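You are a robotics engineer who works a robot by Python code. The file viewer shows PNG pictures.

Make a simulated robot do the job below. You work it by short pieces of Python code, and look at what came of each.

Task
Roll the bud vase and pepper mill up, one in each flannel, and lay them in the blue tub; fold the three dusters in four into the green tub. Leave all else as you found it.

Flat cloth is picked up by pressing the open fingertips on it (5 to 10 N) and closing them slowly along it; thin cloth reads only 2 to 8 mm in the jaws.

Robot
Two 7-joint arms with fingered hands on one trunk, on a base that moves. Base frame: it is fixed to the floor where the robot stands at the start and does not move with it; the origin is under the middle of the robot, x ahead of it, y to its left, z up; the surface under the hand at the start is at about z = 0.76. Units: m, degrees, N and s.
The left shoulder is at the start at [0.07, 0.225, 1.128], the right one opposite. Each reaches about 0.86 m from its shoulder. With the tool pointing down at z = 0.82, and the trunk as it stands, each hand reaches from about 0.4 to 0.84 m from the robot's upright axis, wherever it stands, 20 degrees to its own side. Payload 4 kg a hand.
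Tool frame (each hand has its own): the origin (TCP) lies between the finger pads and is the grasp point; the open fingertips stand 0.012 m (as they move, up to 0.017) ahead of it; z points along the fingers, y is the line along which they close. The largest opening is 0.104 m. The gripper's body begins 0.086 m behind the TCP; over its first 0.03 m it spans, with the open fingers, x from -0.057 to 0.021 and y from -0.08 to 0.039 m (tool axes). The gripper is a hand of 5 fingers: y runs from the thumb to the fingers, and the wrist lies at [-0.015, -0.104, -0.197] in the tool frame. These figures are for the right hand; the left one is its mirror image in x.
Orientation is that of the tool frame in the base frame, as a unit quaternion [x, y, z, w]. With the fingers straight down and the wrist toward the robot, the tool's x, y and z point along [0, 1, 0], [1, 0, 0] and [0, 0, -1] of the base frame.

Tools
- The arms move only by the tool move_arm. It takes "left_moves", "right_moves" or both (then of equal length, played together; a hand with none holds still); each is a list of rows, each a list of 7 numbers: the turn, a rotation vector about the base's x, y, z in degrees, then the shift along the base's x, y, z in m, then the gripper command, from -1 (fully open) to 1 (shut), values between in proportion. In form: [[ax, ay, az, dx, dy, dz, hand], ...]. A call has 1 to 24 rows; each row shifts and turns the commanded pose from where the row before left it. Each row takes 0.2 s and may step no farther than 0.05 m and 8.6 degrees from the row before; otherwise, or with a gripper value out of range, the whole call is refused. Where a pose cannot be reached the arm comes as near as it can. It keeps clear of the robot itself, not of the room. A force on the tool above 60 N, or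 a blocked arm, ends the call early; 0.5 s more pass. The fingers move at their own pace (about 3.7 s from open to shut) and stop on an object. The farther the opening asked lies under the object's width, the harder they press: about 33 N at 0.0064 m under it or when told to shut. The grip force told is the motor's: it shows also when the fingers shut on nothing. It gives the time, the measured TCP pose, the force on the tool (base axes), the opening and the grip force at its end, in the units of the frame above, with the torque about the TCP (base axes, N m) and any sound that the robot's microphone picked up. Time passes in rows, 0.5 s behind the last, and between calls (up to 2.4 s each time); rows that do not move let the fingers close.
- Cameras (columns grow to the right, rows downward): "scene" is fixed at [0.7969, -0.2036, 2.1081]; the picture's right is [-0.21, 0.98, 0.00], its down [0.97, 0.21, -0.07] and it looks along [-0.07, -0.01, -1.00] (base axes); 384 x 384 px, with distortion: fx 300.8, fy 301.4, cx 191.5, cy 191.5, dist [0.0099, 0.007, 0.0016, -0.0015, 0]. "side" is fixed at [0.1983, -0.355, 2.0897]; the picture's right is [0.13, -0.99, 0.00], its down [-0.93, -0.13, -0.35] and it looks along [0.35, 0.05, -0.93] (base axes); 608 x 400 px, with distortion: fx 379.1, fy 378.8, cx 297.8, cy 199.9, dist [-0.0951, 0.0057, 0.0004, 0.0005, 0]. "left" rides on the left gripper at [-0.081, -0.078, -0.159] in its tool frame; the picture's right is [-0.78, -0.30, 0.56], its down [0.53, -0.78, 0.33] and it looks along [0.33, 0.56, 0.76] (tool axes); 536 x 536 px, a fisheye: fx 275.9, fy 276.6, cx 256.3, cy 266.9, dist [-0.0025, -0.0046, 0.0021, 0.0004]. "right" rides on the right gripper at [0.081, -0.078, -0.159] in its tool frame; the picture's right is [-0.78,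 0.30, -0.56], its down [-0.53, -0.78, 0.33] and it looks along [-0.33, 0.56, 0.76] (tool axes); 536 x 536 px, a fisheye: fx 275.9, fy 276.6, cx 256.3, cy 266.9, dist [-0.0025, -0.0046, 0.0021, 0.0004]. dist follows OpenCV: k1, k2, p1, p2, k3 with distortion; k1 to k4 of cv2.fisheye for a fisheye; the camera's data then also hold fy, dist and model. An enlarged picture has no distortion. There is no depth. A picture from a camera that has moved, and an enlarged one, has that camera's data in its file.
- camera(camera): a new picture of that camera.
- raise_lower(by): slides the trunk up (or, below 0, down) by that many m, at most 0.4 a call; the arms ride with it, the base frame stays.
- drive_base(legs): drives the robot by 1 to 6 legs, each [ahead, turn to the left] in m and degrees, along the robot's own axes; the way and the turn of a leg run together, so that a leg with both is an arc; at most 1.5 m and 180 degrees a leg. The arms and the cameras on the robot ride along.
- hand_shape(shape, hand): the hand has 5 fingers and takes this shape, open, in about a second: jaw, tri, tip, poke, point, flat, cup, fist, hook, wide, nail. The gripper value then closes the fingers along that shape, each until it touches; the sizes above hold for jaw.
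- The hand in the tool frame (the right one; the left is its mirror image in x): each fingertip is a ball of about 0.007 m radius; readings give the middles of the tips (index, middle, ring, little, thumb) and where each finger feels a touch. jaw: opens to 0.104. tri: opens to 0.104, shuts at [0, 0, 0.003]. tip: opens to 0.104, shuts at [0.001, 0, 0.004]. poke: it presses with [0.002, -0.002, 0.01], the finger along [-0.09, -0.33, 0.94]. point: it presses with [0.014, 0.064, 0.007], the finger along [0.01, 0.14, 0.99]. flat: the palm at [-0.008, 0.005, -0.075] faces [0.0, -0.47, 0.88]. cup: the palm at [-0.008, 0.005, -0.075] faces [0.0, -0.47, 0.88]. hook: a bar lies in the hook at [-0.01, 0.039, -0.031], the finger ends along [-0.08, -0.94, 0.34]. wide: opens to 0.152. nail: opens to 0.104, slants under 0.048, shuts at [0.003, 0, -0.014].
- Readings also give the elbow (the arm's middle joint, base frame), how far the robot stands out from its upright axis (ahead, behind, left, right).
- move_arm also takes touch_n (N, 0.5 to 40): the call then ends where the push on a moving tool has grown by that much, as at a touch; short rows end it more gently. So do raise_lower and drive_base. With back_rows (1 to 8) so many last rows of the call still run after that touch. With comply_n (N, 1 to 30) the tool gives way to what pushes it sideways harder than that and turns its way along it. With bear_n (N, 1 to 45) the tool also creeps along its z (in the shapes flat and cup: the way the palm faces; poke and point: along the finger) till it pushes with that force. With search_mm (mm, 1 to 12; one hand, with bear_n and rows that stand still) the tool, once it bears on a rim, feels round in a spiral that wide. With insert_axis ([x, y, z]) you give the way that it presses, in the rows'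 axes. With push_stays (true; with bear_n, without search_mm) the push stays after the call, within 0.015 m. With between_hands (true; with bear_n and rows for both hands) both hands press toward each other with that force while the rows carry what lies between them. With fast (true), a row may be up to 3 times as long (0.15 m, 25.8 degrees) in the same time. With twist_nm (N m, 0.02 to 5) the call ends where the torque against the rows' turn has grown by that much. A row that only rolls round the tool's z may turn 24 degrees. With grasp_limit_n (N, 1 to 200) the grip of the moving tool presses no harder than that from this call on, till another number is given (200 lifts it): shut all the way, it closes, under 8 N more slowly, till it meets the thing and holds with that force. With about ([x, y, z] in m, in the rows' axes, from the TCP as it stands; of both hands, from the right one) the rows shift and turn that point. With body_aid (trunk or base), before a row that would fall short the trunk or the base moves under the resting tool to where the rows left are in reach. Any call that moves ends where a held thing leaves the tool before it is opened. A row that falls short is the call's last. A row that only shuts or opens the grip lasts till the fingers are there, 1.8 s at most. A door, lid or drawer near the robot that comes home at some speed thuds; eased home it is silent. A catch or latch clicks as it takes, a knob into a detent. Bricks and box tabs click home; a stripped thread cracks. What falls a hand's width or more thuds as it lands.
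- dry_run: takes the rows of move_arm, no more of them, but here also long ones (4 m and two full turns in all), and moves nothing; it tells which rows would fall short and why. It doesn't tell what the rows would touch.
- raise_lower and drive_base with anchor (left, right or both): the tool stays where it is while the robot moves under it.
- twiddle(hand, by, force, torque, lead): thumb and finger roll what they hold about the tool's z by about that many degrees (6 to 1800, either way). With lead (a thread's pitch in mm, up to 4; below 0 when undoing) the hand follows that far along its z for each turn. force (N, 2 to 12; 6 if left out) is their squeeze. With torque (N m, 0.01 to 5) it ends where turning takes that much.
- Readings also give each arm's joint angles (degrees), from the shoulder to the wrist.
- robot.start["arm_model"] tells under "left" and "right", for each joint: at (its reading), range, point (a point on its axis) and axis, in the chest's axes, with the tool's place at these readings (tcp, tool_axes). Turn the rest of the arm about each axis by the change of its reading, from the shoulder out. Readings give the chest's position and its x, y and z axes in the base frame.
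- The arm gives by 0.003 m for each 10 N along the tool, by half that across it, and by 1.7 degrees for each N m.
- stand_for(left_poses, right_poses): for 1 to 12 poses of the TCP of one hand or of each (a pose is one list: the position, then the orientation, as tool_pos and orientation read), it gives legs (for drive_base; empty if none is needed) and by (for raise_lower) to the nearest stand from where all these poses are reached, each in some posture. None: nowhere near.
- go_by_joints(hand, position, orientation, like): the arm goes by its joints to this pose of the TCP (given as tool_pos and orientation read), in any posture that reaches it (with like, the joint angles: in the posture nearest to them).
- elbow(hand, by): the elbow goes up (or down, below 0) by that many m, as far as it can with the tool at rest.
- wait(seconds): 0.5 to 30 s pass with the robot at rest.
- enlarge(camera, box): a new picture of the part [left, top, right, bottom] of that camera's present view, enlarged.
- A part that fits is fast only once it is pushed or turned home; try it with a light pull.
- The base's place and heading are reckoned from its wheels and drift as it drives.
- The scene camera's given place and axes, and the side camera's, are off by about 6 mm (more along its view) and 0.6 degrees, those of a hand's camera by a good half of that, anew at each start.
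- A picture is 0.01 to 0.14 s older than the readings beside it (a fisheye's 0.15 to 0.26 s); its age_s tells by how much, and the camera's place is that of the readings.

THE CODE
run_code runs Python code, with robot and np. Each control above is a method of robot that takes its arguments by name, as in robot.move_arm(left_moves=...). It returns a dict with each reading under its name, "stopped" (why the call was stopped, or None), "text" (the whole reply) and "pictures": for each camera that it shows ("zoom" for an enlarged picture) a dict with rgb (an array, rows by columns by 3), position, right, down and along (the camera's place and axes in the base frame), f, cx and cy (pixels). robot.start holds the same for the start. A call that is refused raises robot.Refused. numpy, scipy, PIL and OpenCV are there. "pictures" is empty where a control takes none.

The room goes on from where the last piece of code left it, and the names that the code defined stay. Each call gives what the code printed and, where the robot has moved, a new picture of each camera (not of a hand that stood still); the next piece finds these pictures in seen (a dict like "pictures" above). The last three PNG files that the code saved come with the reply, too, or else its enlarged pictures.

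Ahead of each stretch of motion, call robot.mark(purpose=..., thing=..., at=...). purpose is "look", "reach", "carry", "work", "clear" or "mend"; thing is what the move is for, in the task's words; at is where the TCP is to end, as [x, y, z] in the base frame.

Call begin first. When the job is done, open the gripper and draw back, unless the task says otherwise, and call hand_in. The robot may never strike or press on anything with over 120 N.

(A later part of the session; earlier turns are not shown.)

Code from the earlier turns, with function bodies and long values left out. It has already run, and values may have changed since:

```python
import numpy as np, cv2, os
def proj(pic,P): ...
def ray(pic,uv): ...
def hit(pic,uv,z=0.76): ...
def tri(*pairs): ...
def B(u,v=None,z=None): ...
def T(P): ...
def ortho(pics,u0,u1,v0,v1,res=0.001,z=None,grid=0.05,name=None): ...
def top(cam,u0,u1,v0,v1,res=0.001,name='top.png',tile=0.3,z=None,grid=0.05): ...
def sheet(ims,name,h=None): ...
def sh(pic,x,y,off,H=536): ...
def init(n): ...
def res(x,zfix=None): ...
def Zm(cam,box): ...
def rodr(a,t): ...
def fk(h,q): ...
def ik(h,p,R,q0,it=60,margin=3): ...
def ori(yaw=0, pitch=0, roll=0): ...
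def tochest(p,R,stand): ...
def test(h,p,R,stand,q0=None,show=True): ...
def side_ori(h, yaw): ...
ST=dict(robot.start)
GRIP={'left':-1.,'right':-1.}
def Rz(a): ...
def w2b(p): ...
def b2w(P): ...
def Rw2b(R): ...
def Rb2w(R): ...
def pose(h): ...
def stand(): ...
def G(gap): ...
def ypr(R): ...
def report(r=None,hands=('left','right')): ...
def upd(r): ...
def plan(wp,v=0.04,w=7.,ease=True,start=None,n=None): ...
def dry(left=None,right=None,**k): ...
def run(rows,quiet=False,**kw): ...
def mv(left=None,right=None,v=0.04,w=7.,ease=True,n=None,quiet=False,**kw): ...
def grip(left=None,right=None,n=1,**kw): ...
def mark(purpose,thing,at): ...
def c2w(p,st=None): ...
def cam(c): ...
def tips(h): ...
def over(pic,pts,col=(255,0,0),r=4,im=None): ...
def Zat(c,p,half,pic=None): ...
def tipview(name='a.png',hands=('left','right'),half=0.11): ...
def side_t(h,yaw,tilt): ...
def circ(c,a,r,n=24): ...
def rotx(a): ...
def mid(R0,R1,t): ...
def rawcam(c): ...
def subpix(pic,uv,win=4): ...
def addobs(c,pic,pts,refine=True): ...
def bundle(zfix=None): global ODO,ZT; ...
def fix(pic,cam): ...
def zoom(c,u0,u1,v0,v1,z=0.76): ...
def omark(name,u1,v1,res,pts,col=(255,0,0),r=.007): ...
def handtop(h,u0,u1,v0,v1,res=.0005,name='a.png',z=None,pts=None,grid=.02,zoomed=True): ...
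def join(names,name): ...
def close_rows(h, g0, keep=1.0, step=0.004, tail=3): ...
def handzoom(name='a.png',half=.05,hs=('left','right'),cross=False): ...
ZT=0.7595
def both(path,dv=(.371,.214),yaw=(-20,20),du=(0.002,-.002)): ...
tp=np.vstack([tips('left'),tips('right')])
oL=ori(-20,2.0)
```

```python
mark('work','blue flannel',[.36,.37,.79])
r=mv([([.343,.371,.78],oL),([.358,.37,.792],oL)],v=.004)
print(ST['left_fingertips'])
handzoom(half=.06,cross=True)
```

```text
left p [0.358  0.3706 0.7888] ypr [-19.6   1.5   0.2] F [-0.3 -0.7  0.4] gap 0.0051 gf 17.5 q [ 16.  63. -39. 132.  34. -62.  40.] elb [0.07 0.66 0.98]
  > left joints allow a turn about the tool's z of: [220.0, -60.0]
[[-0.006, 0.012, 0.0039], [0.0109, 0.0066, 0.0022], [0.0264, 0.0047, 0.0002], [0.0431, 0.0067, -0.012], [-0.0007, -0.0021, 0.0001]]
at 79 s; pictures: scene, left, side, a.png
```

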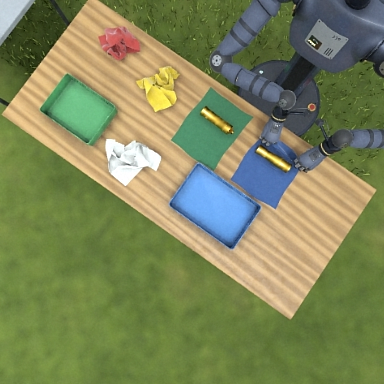

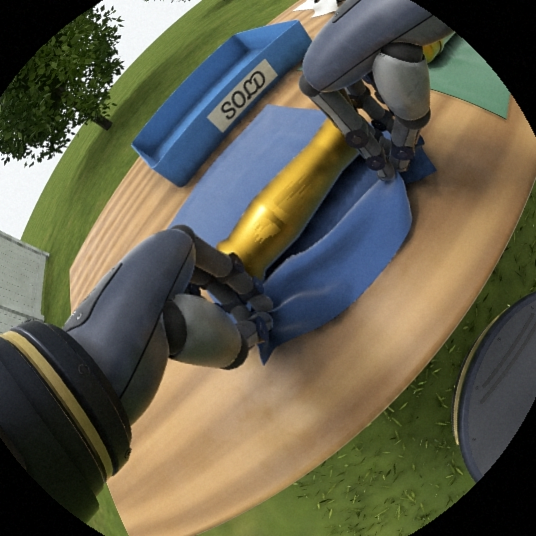

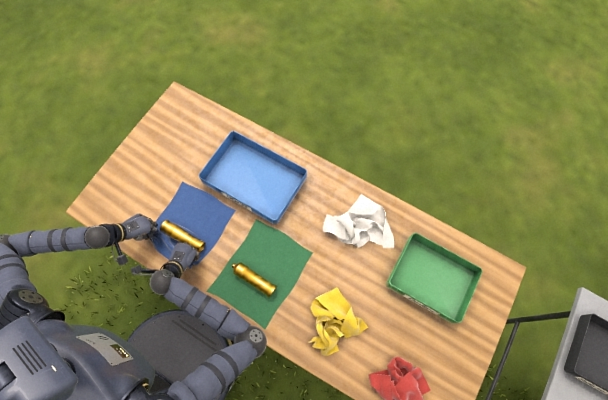

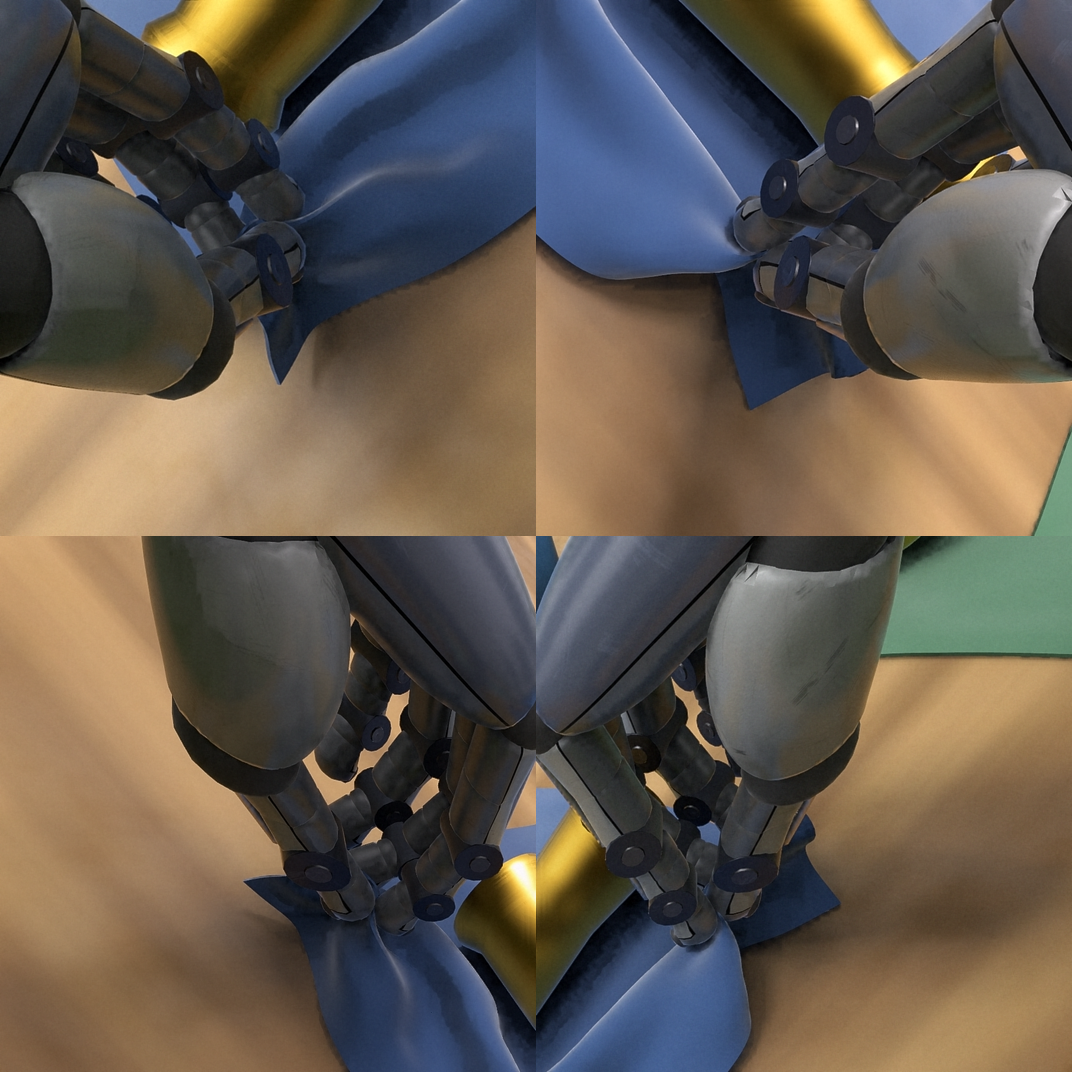

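```python
mark('work','blue flannel',[.45,.37,.83])
L,R_=both([(.368,.809,2),(.40,.828,0),(.45,.83,-5)],dv=(.37,.213))
r=mv(L,R_,v=.009)
handzoom(half=.11,cross=False)
_=top('scene',.28,.66,.08,.47,.0006,'b.png',tile=.45,z=ZT+.025)
```

```text
left p [0.4522 0.3699 0.8305] ypr [-20.2  -4.9  -0.4] F [-2.6  0.3  0.6] gap 0.0051 gf 18.2 q [ 38.  50. -41. 113.  50. -76.  26.] elb [0.15 0.62 0.96]
right p [0.448  0.213  0.8297] ypr [20.  -5.3 -0.2] F [ 0.   0.7 -1. ] gap 0.0000 gf 17.5 q [ 60.  11. -72.  96.  35. -85.  54.] elb [ 0.28 -0.12  0.97]
  > left joints allow a turn about the tool's z of: [190.0, -60.0]
  > right joints allow a turn about the tool's z of: [100.0, -140.0]
at 83 s; pictures: scene, right, left, side, a.png, b.png
```

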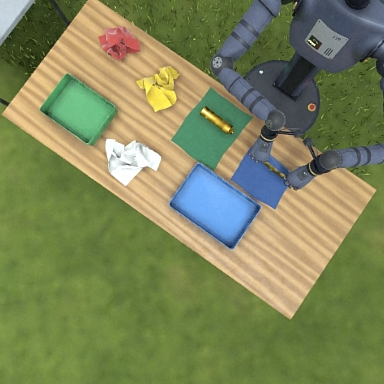

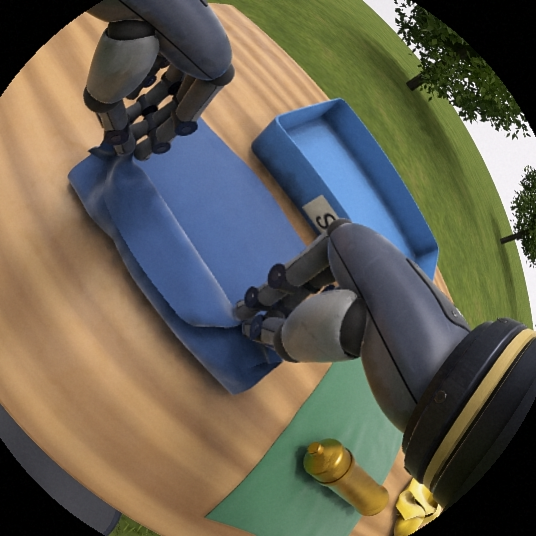

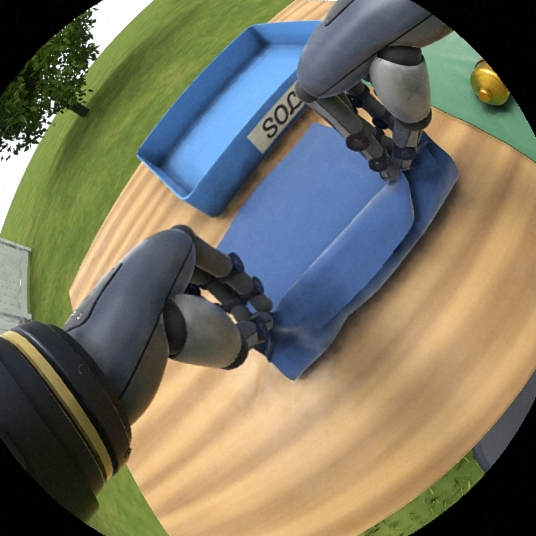

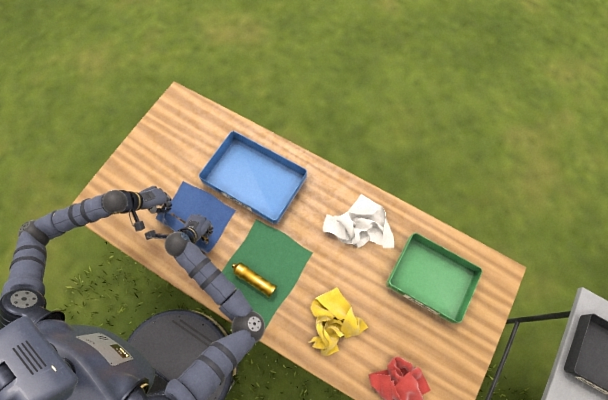

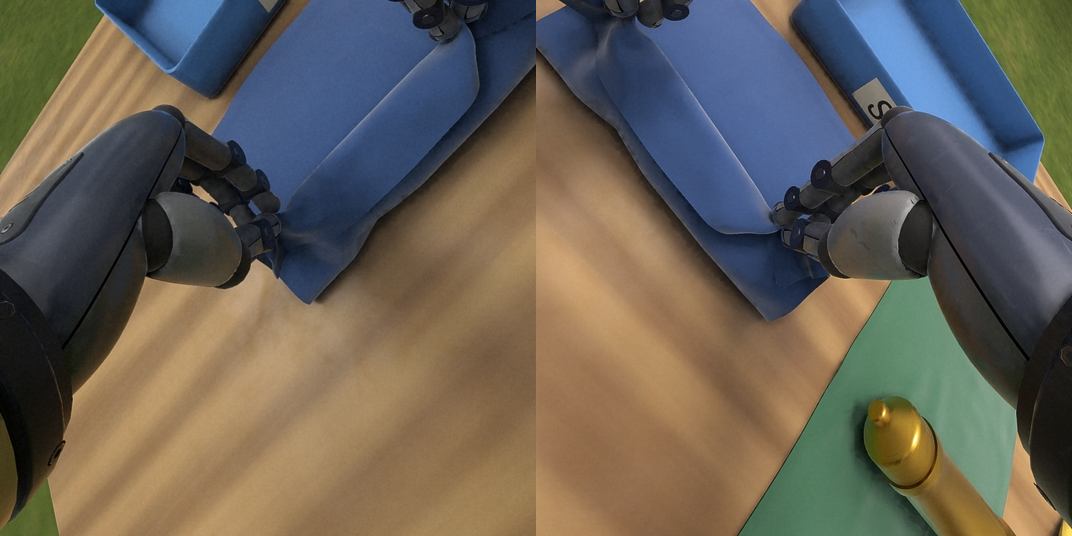

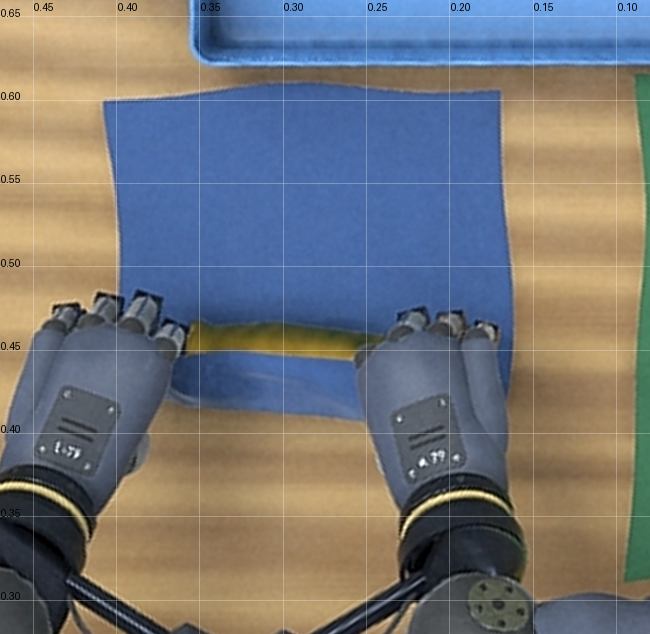

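```python
mark('work','blue flannel',[.52,.37,.785])
L,R_=both([(.492,.822,-10),(.514,.80,-14),(.518,.783,-15)],dv=(.37,.213),du=(.002,-.004))
r=dry(L,R_,v=.009)
if 'every row is in reach' in r['text']:
    r=mv(L,R_,v=.009)
    handzoom(half=.11,cross=False)
    _=top('scene',.28,.66,.08,.47,.0006,'b.png',tile=.45,z=ZT+.025)
```

```text
12 rows: every row is in reach
left fingertips at the last pose, as now bent (base frame): [[0.628, 0.129, 0.776], [0.636, 0.144, 0.779], [0.646, 0.157, 0.782], [0.66, 0.165, 0.793], [0.622, 0.141, 0.783]]
right fingertips at the last pose, as now bent (base frame): [[0.561, 0.008, 0.779], [0.56, -0.014, 0.778], [0.557, -0.03, 0.782], [0.562, -0.046, 0.794], [0.553, -0.002, 0.782]]
left p [0.5203 0.3702 0.7825] ypr [-20.  -14.6  -0. ] F [-1.  -1.1  1. ] gap 0.0051 gf 18.2 q [ 48.  37. -47.  87.  51. -78.  14.] elb [0.21 0.56 0.96]
right p [0.5146 0.2126 0.7832] ypr [ 20.3 -15.1   0.3] F [ 0.3  0.  -0.6] gap 0.0000 gf 17.6 q [ 63.   2. -69.  67.  44. -78.  38.] elb [ 0.29 -0.07  0.98]
  > left joints allow a turn about the tool's z of: [90.0, -140.0]
  > right joints allow a turn about the tool's z of: [60.0, -70.0]
at 85 s; pictures: scene, right, left, side, a.png, b.png
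```

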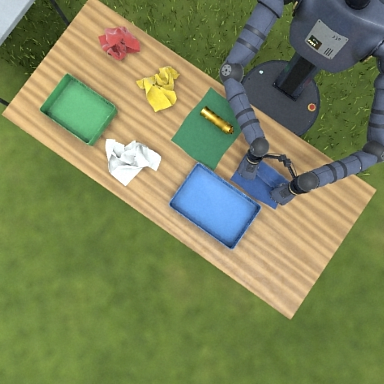

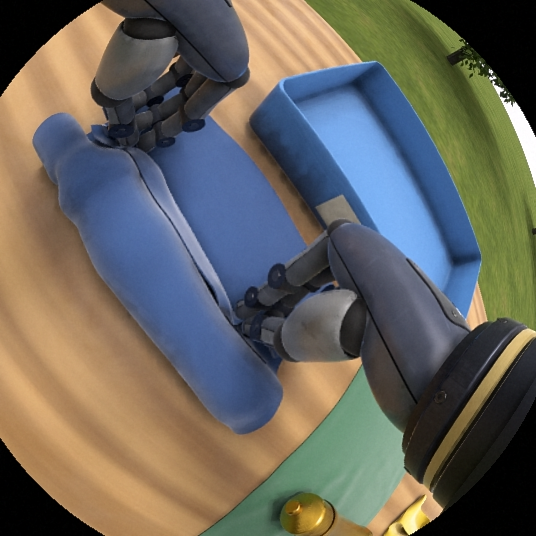

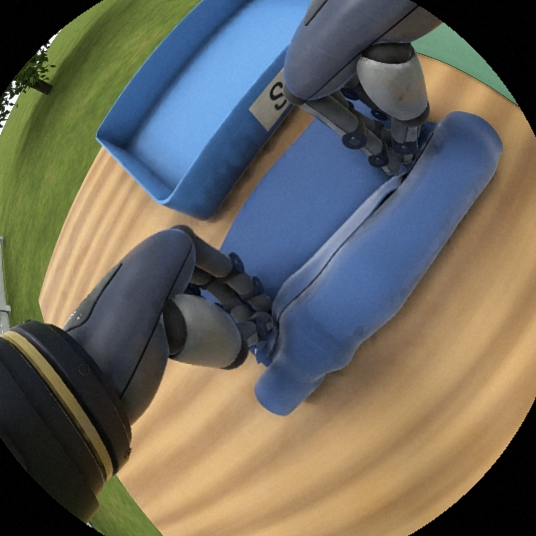

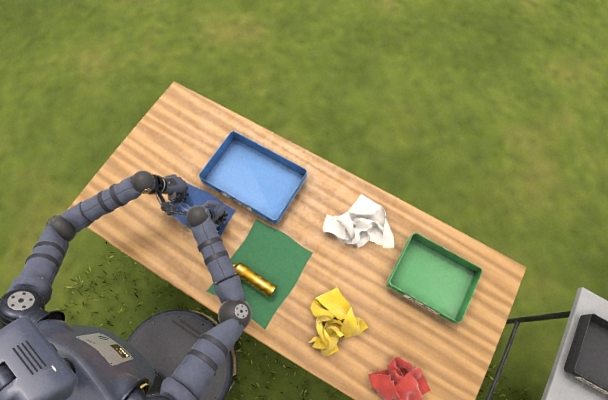

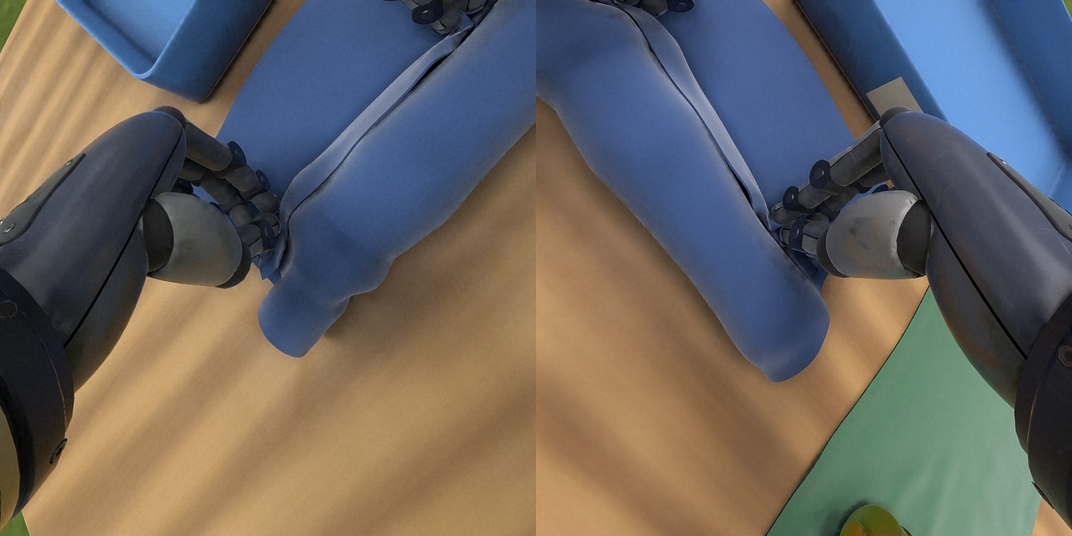

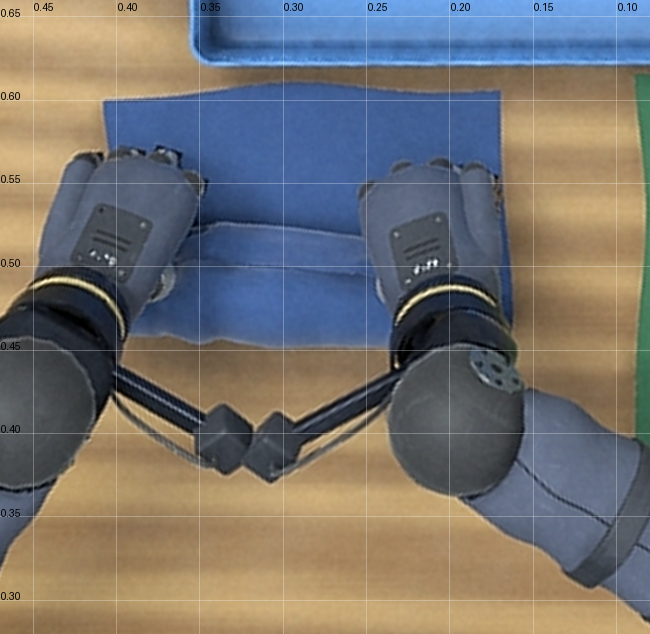

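```python
mark('clear','blue flannel',[.47,.36,.88])
pL,oL=pose('left'); pR,oR=pose('right')
r=mv([(pL+[.011,.004,0],None,G(.024))],[(pR+[.011,-.004,0],None,G(.024))],n=6,ease=False,quiet=True)
L=[(pL+[.022,.012,.03],),(pL+[.01,.015,.08],ori(-20,-3)),([.44,.32,.885],ori(-15,28))]
R_=[(pR+[.022,-.012,.03],),(pR+[.01,-.03,.08],ori(20,-3)),([.36,-.06,.87],ori(20,2))]
r=mv(L,R_,v=.03)
r=upd(robot.hand_shape(shape='flat',hand='left')); print(ST['left_fingertips'],ST['left_finger_gap']); print(tips('left'))
_=top('scene',.28,.66,.08,.47,.0006,'b.png',tile=.45,z=ZT+.025)
```

```text
left p [0.4395 0.3204 0.8862] ypr [-15.   27.6  -0. ] F [-0.6  0.2 -0.6] gap 0.0233 gf 0.0 q [ 17.  50. -32. 134.  12. -60.  46.] elb [0.09 0.62 0.92]
right p [ 0.36   -0.0603  0.8696] ypr [19.6  2.1 -0.1] F [0.7 0.5 0.1] gap 0.0251 gf 0.1 q [ 47.  69. -58. 137.  46. -67.  48.] elb [ 0.1  -0.38  1.04]
  > left joints allow a turn about the tool's z of: [280.0, -90.0]
  > right joints allow a turn about the tool's z of: [110.0, -220.0]
[[-0.0117, 0.0921, -0.0205], [0.0109, 0.1038, -0.0166], [0.0329, 0.0902, -0.0164], [0.0543, 0.0721, -0.0318], [-0.0456, 0.0542, -0.0478]] 0.0959
[[0.5064 0.2906 0.9475]
 [0.5239 0.3093 0.9495]
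 [0.5181 0.3336 0.9429]
 [0.5012 0.3603 0.948 ]
 [0.4529 0.2697 0.9538]]
at 91 s; pictures: scene, right, left, side, b.png
```

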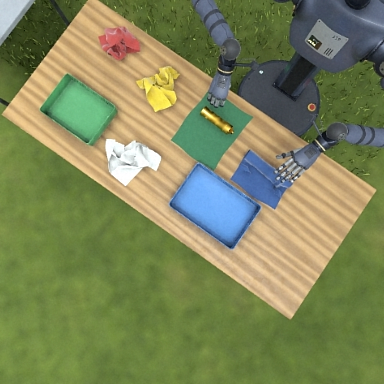

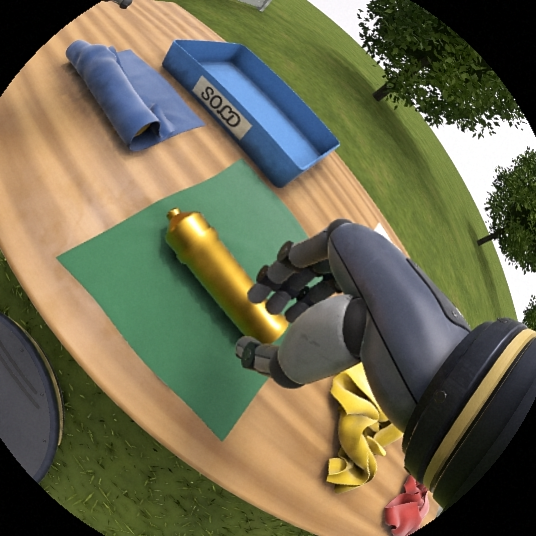

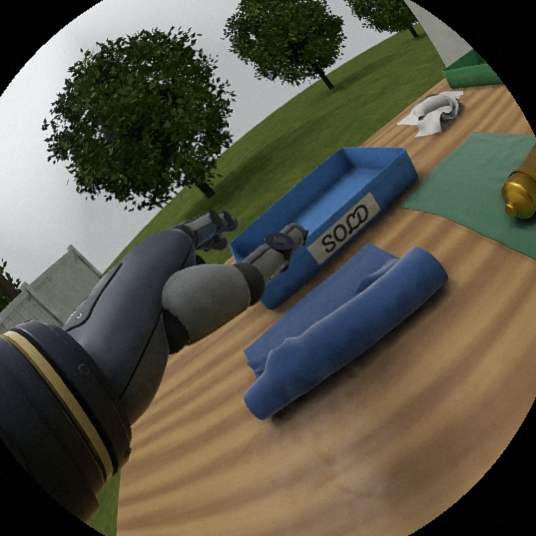

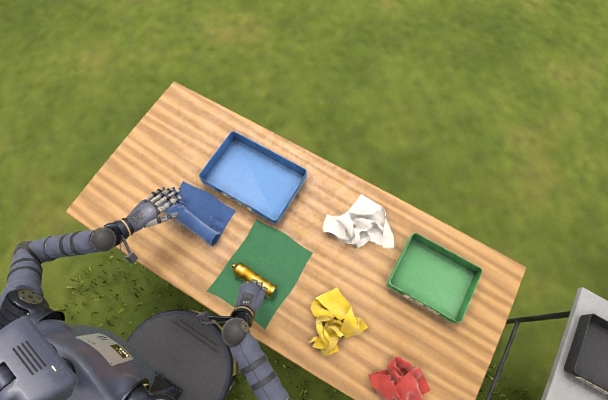

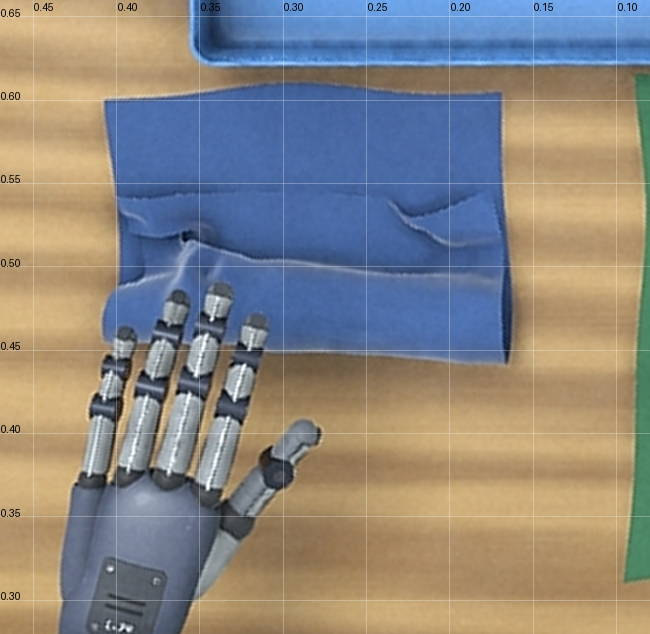

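```python
za=Zat('right',[.5,.28,.78],.1); zb=Zat('side',[.5,.28,.78],.1); zc=Zat('left',[.48,.28,.78],.09)
sheet([za['rgb'],zb['rgb'],zc['rgb']],'a.png',536)
```

```text
at 91 s; pictures: a.png
```

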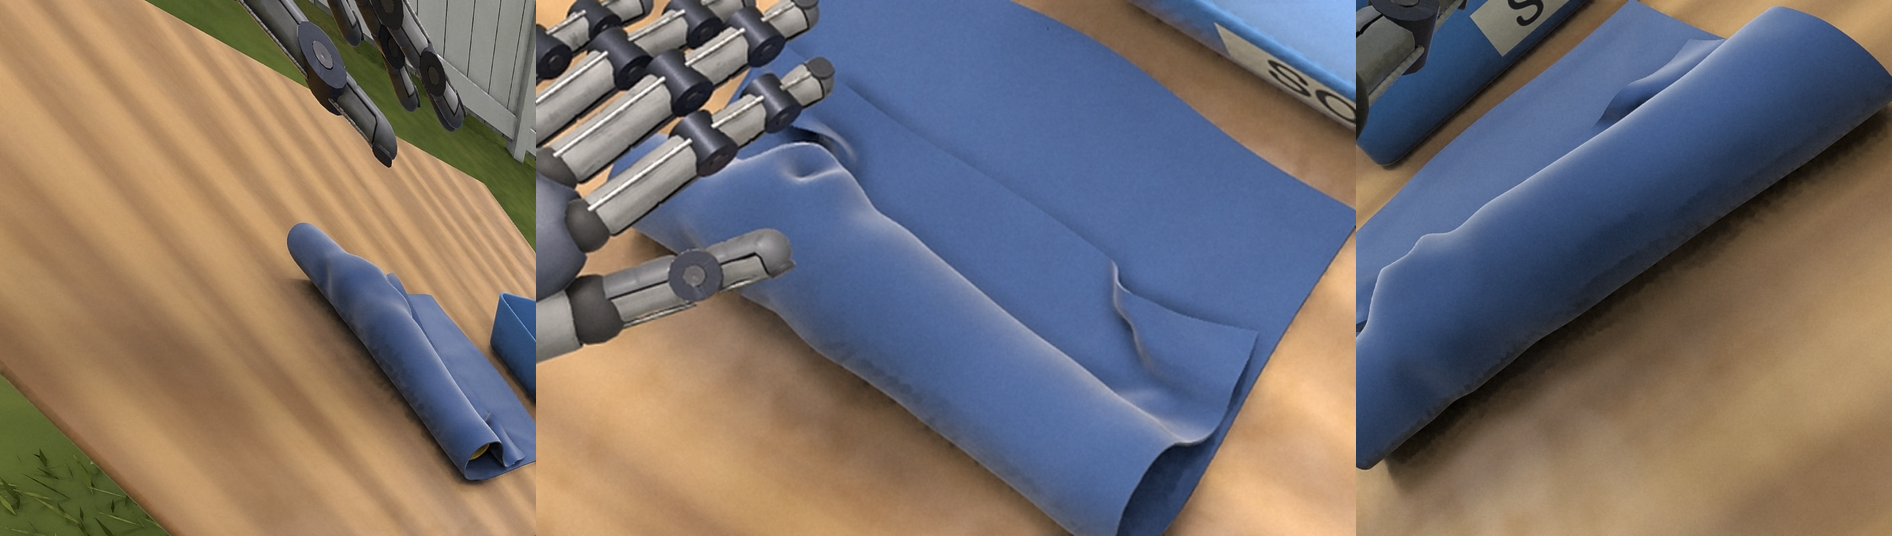

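```python
oF=ori(-15,32,4)
tipsT=np.array(ST['left_fingertips']); off=tipsT@oF.T; print(off)
pF=np.array([.464,.283,.820])-off[2]
mark('reach','blue flannel roll',pF)
L=[(pF+[0,0,.03],oF),(pF,oF)]
r=dry(L+[(pF+[0,0,-.008],),(pF+[.125,0,-.01],)])
if 'every row is in reach' in r['text']:
    r=mv(L,v=.025,quiet=True)
    r=run({'left':np.array([[0,0,0,0,0,0,GRIP['left']]]*8,float)},bear_n=5)
    print(tips('left'))
    za=Zat('right',[.47,.28,.80],.1); zb=Zat('side',[.47,.28,.78],.1); zc=Zat('left',[.48,.28,.80],.09)
    sheet([za['rgb'],zb['rgb'],zc['rgb']],'a.png',536)
```

```text
[[ 0.062  -0.0302  0.0655]
 [ 0.0787 -0.011   0.0697]
 [ 0.0725  0.0134  0.0636]
 [ 0.0543  0.0392  0.0683]
 [ 0.009  -0.053   0.0665]]
9 rows: every row is in reach
left fingertips at the last pose, as now bent (base frame): [[0.628, -0.002, 0.812], [0.65, 0.009, 0.816], [0.654, 0.034, 0.81], [0.646, 0.065, 0.815], [0.57, -0.004, 0.812]]
left p [0.3919 0.2704 0.737 ] ypr [-14.9  31.9   4.1] F [-3.2 -0.1  1.2] gap 0.0959 gf 0.1 q [ -4.  35. -41. 121. -33. -45.  59.] elb [0.   0.56 0.85]
  > left joints allow a turn about the tool's z of: [100.0, -70.0]
[[0.4552 0.2394 0.8086]
 [0.4709 0.2593 0.8122]
 [0.467  0.2813 0.812 ]
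 [0.446  0.3099 0.8119]
 [0.4041 0.2222 0.8033]]
at 96 s; pictures: scene, left, side, a.png
```

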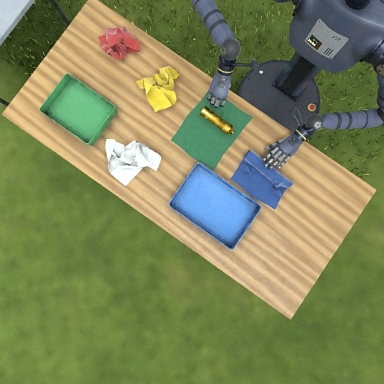

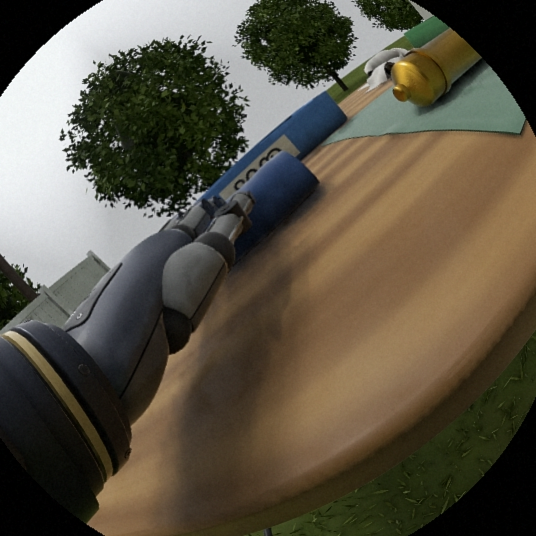

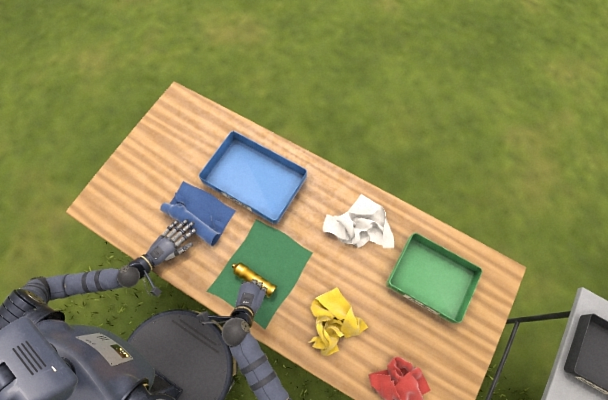

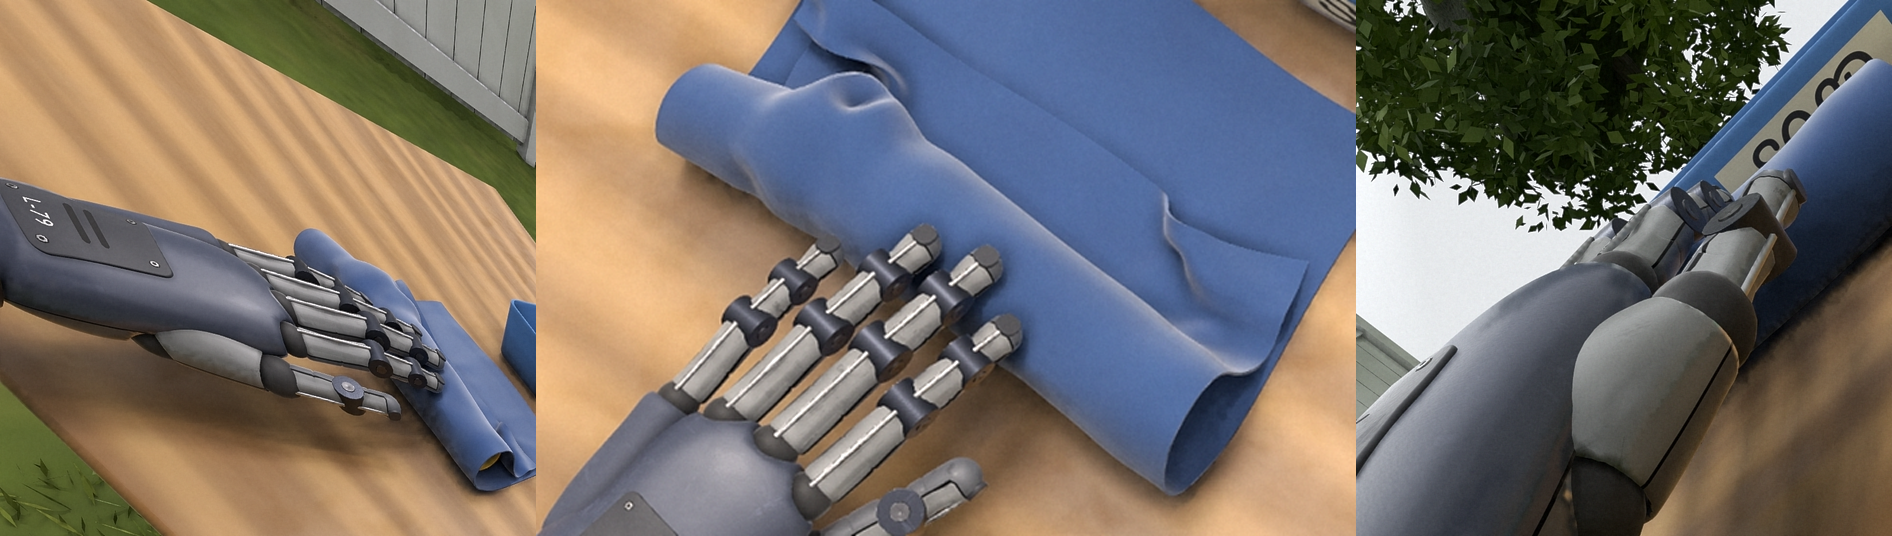

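```python
p,_=pose('left'); oF2=ori(-15,31,1)
mark('work','blue flannel roll',p+[.125,0,0])
r=mv([(p+[.04,0,.001],oF2),(p+[.125,0,.002],oF2)],v=.008,touch_n=18)
print(tips('left'))
za=Zat('right',[.53,.28,.80],.1); zb=Zat('side',[.53,.28,.78],.1); zc=Zat('scene',[.53,.28,.79],.14)
sheet([za['rgb'],zb['rgb'],zc['rgb']],'a.png',536)
```

```text
left p [0.5162 0.2698 0.7406] ypr [-15.4  31.4   0.8] F [-4.1 -1.5  2.8] gap 0.0959 gf 0.0 q [ 18.  32. -44. 102. -14. -37.  53.] elb [0.1  0.54 0.86]
  > left joints allow a turn about the tool's z of: [310.0, -70.0]
[[0.5797 0.2394 0.8122]
 [0.5963 0.2593 0.8114]
 [0.5925 0.2815 0.8125]
 [0.574  0.3103 0.8122]
 [0.5276 0.2249 0.8112]]
at 101 s; pictures: scene, left, side, a.png
```

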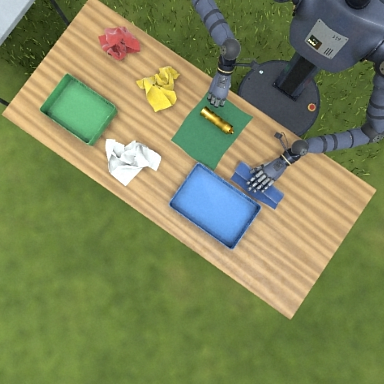

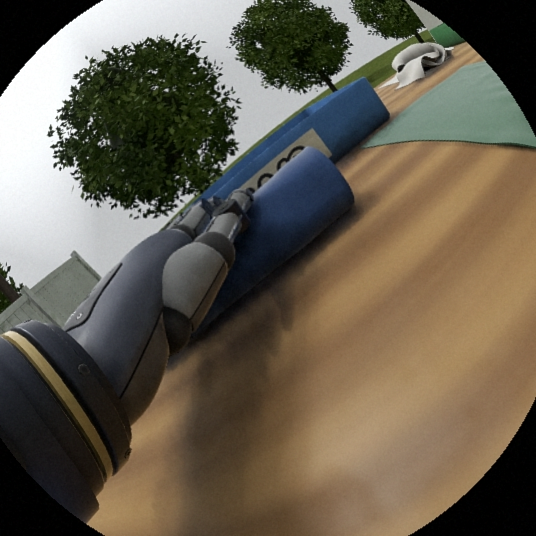

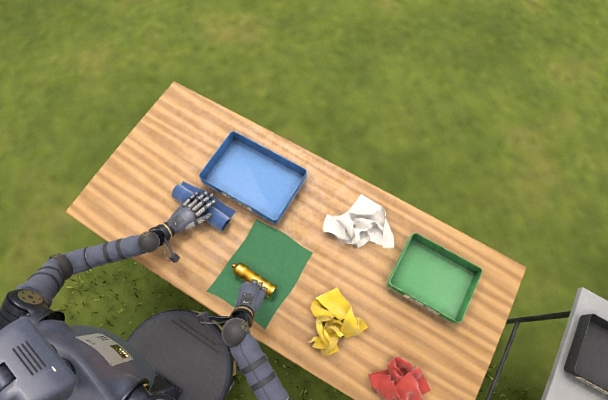

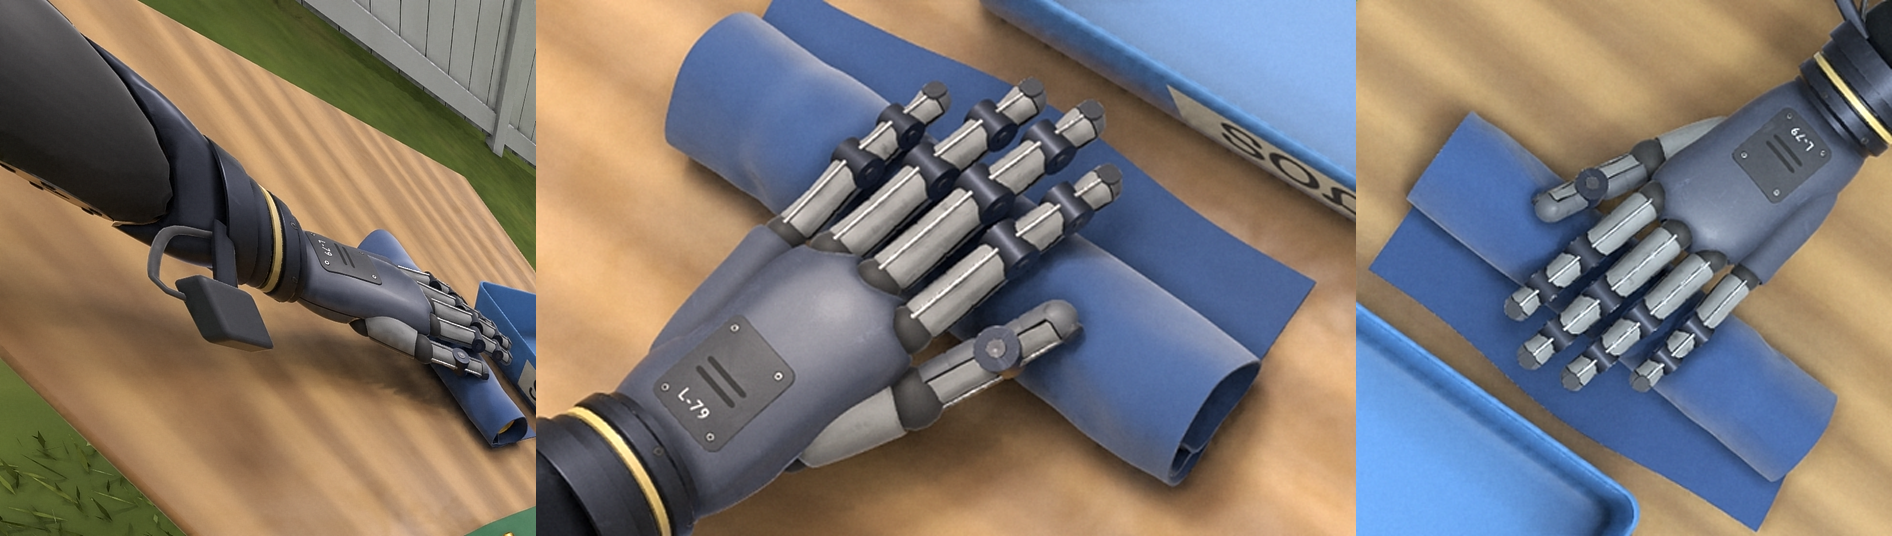

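```python
p,_=pose('left')
mark('work','blue flannel roll',p+[-.075,0,.015])
r=mv([(p+[-.003,0,.022],oF2),(p+[-.05,0,.03],oF2),(p+[-.075,0,.02],oF2)],v=.02)
_=top('scene',.40,.66,.08,.47,.0006,'b.png',tile=.45,z=ZT+.025); omark('b.png',.66,.47,.0006,tips('left'))
```

```text
left p [0.4416 0.2705 0.7587] ypr [-14.8  30.9   1.2] F [-1.9 -0.5 -1.4] gap 0.0959 gf 0.1 q [  8.  37. -43. 118. -19. -46.  56.] elb [0.06 0.56 0.86]
  > left joints allow a turn about the tool's z of: [90.0, -80.0]
at 103 s; pictures: scene, left, side, b.png
```

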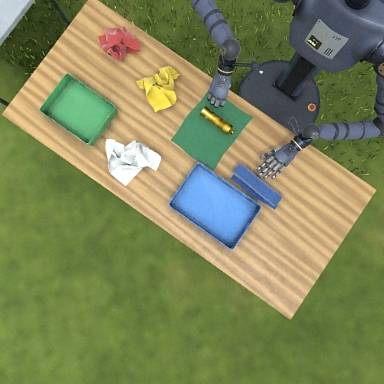

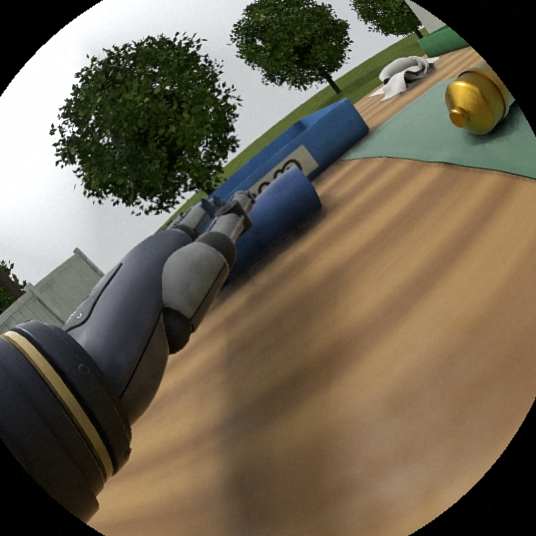

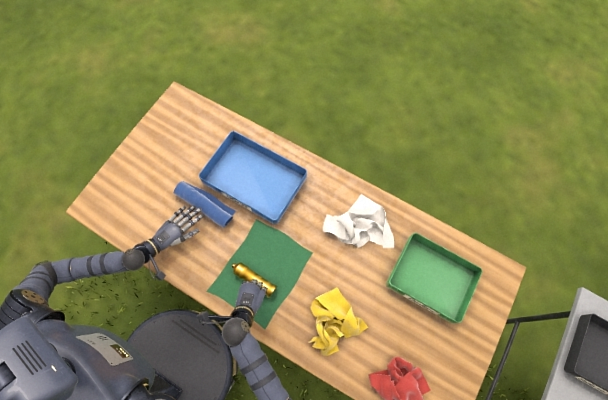

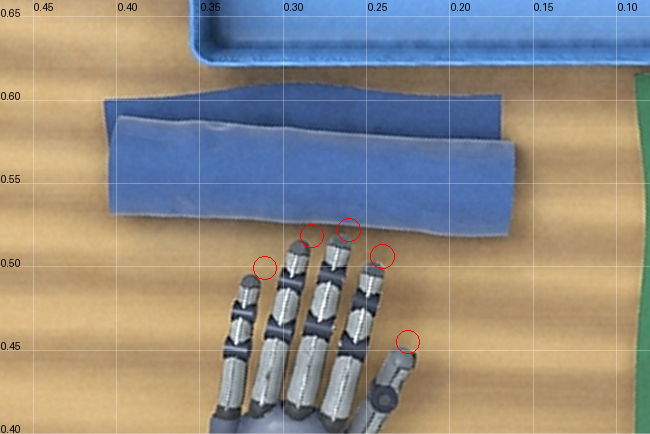

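```python
p,_=pose('left')
mark('work','blue flannel roll',p+[.05,0,-.018])
r=mv([(p+[.014,0,-.004],oF2),(p+[.02,0,-.019],oF2),(p+[.035,0,-.019],oF2),(p+[.052,0,-.018],oF2)],v=.006)
print(tips('left'))
_=top('scene',.40,.66,.08,.47,.0006,'b.png',tile=.45,z=ZT+.025); omark('b.png',.66,.47,.0006,tips('left'))
```

```text
left p [0.4934 0.2701 0.742 ] ypr [-15.   31.2   1.2] F [-3.8 -0.1  1.9] gap 0.0959 gf 0.0 q [ 14.  34. -43. 107. -16. -40.  54.] elb [0.09 0.54 0.86]
  > left joints allow a turn about the tool's z of: [310.0, -80.0]
[[0.5573 0.24   0.8134]
 [0.5744 0.2591 0.8136]
 [0.5712 0.2832 0.815 ]
 [0.5506 0.3105 0.8132]
 [0.5059 0.2249 0.8117]]
at 106 s; pictures: scene, left, side, b.png
```

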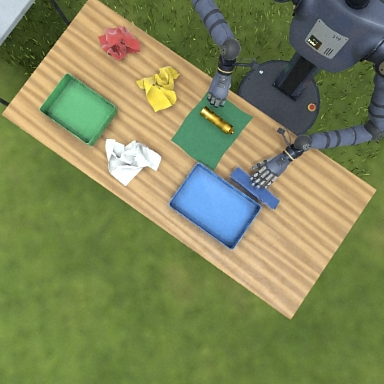

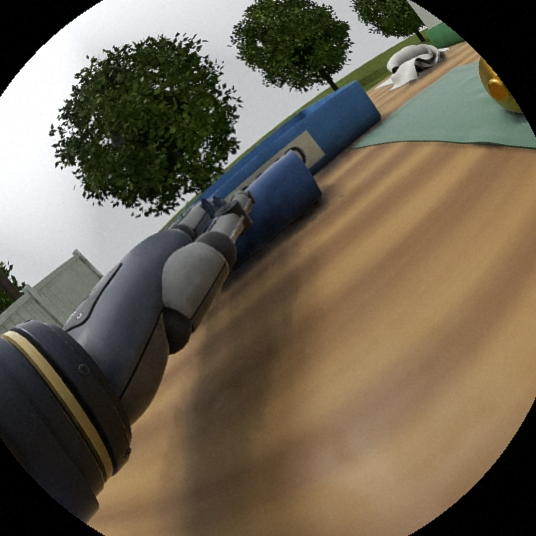

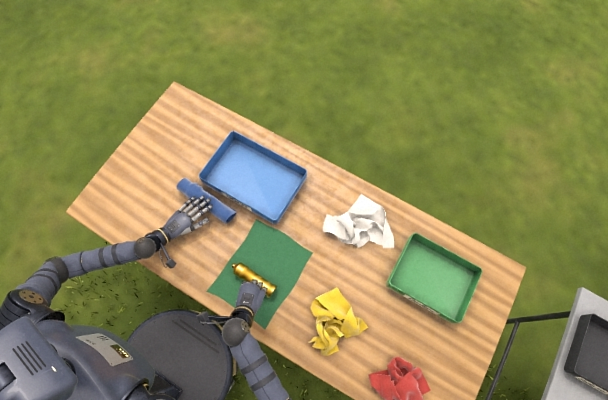

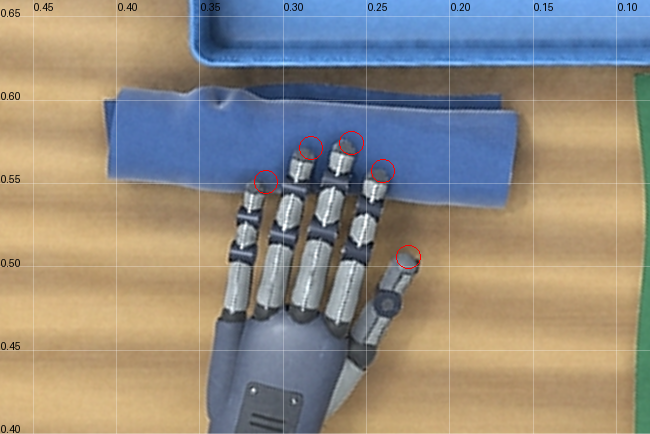

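```python
def campos(h,p,R): return np.array(p)+R@np.array([-.081 if h=='left' else .081,-.078,-.159])
p,_=pose('left')
mark('clear','blue flannel roll',[.41,.2,.86])
r=mv([(p+[-.002,0,.025],oF2),([.44,.23,.84],ori(-20,18)),([.40,.18,.86],ori(-22,10))],v=.03,quiet=True)
r=upd(robot.hand_shape(shape='jaw',hand='left')); GRIP['left']=-1.
oL,oR=ori(-25,2),ori(25,2)
PL=np.array([.339,.062,.79]); PR=np.array([.338,-.115,.79])
print(np.linalg.norm(campos('left',PL,oL)-campos('right',PR,oR)))
L=[([.345,.085,.85],oL,G(.04)),(PL,oL)]; R_=[([.34,-.115,.84],oR,G(.04)),(PR,oR)]
mark('reach','green flannel',PL)
r=mv(L,R_,v=.018)
r=grip(G(.04),G(.04),quiet=True); report(r)
tp=np.vstack([tips('left'),tips('right')])
handtop('left',.26,.46,-.18,.12,name='h1.png',pts=tp,z=ZT+.001); handtop('right',.26,.46,-.18,.12,name='h2.png',pts=tp,z=ZT+.001); join(['h1.png','h2.png'],'a.png')
_=top('scene',.22,.66,-.2,.47,.0007,'b.png',tile=.35,z=ZT+.025)
```

```text
0.10076162218382384
left p [0.3389 0.0619 0.7902] ypr [-24.9   2.1   0. ] F [-3.5 -0.   0. ] gap 0.0387 gf 0.0 q [ 35.   9. -68. 115.   8. -92.  50.] elb [0.2  0.41 0.86]
right p [ 0.338  -0.1146  0.7892] ypr [25.   2.   0.3] F [0.3 0.5 0.1] gap 0.0400 gf 0.1 q [ 35.  80. -63. 131.  40. -42.  40.] elb [ 0.04 -0.4   1.07]
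  > left joints allow a turn about the tool's z of: [230.0, -40.0]
  > right joints allow a turn about the tool's z of: [80.0, -210.0]
left p [0.339  0.0618 0.7901] ypr [-24.9   2.2  -0. ] F [-3.5 -0.1  0.1] gap 0.0387 gf 0.0 q [ 35.   9. -68. 115.   8. -92.  50.] elb [0.2  0.41 0.86]
right p [ 0.338  -0.1146  0.7893] ypr [25.   2.   0.3] F [0.3 0.5 0.1] gap 0.0400 gf 0.0 q [ 35.  80. -63. 131.  40. -42.  40.] elb [ 0.04 -0.4   1.07]
  > left joints allow a turn about the tool's z of: [230.0, -40.0]
  > right joints allow a turn about the tool's z of: [80.0, -210.0]
at 112 s; pictures: scene, right, left, side, a.png, b.png
```

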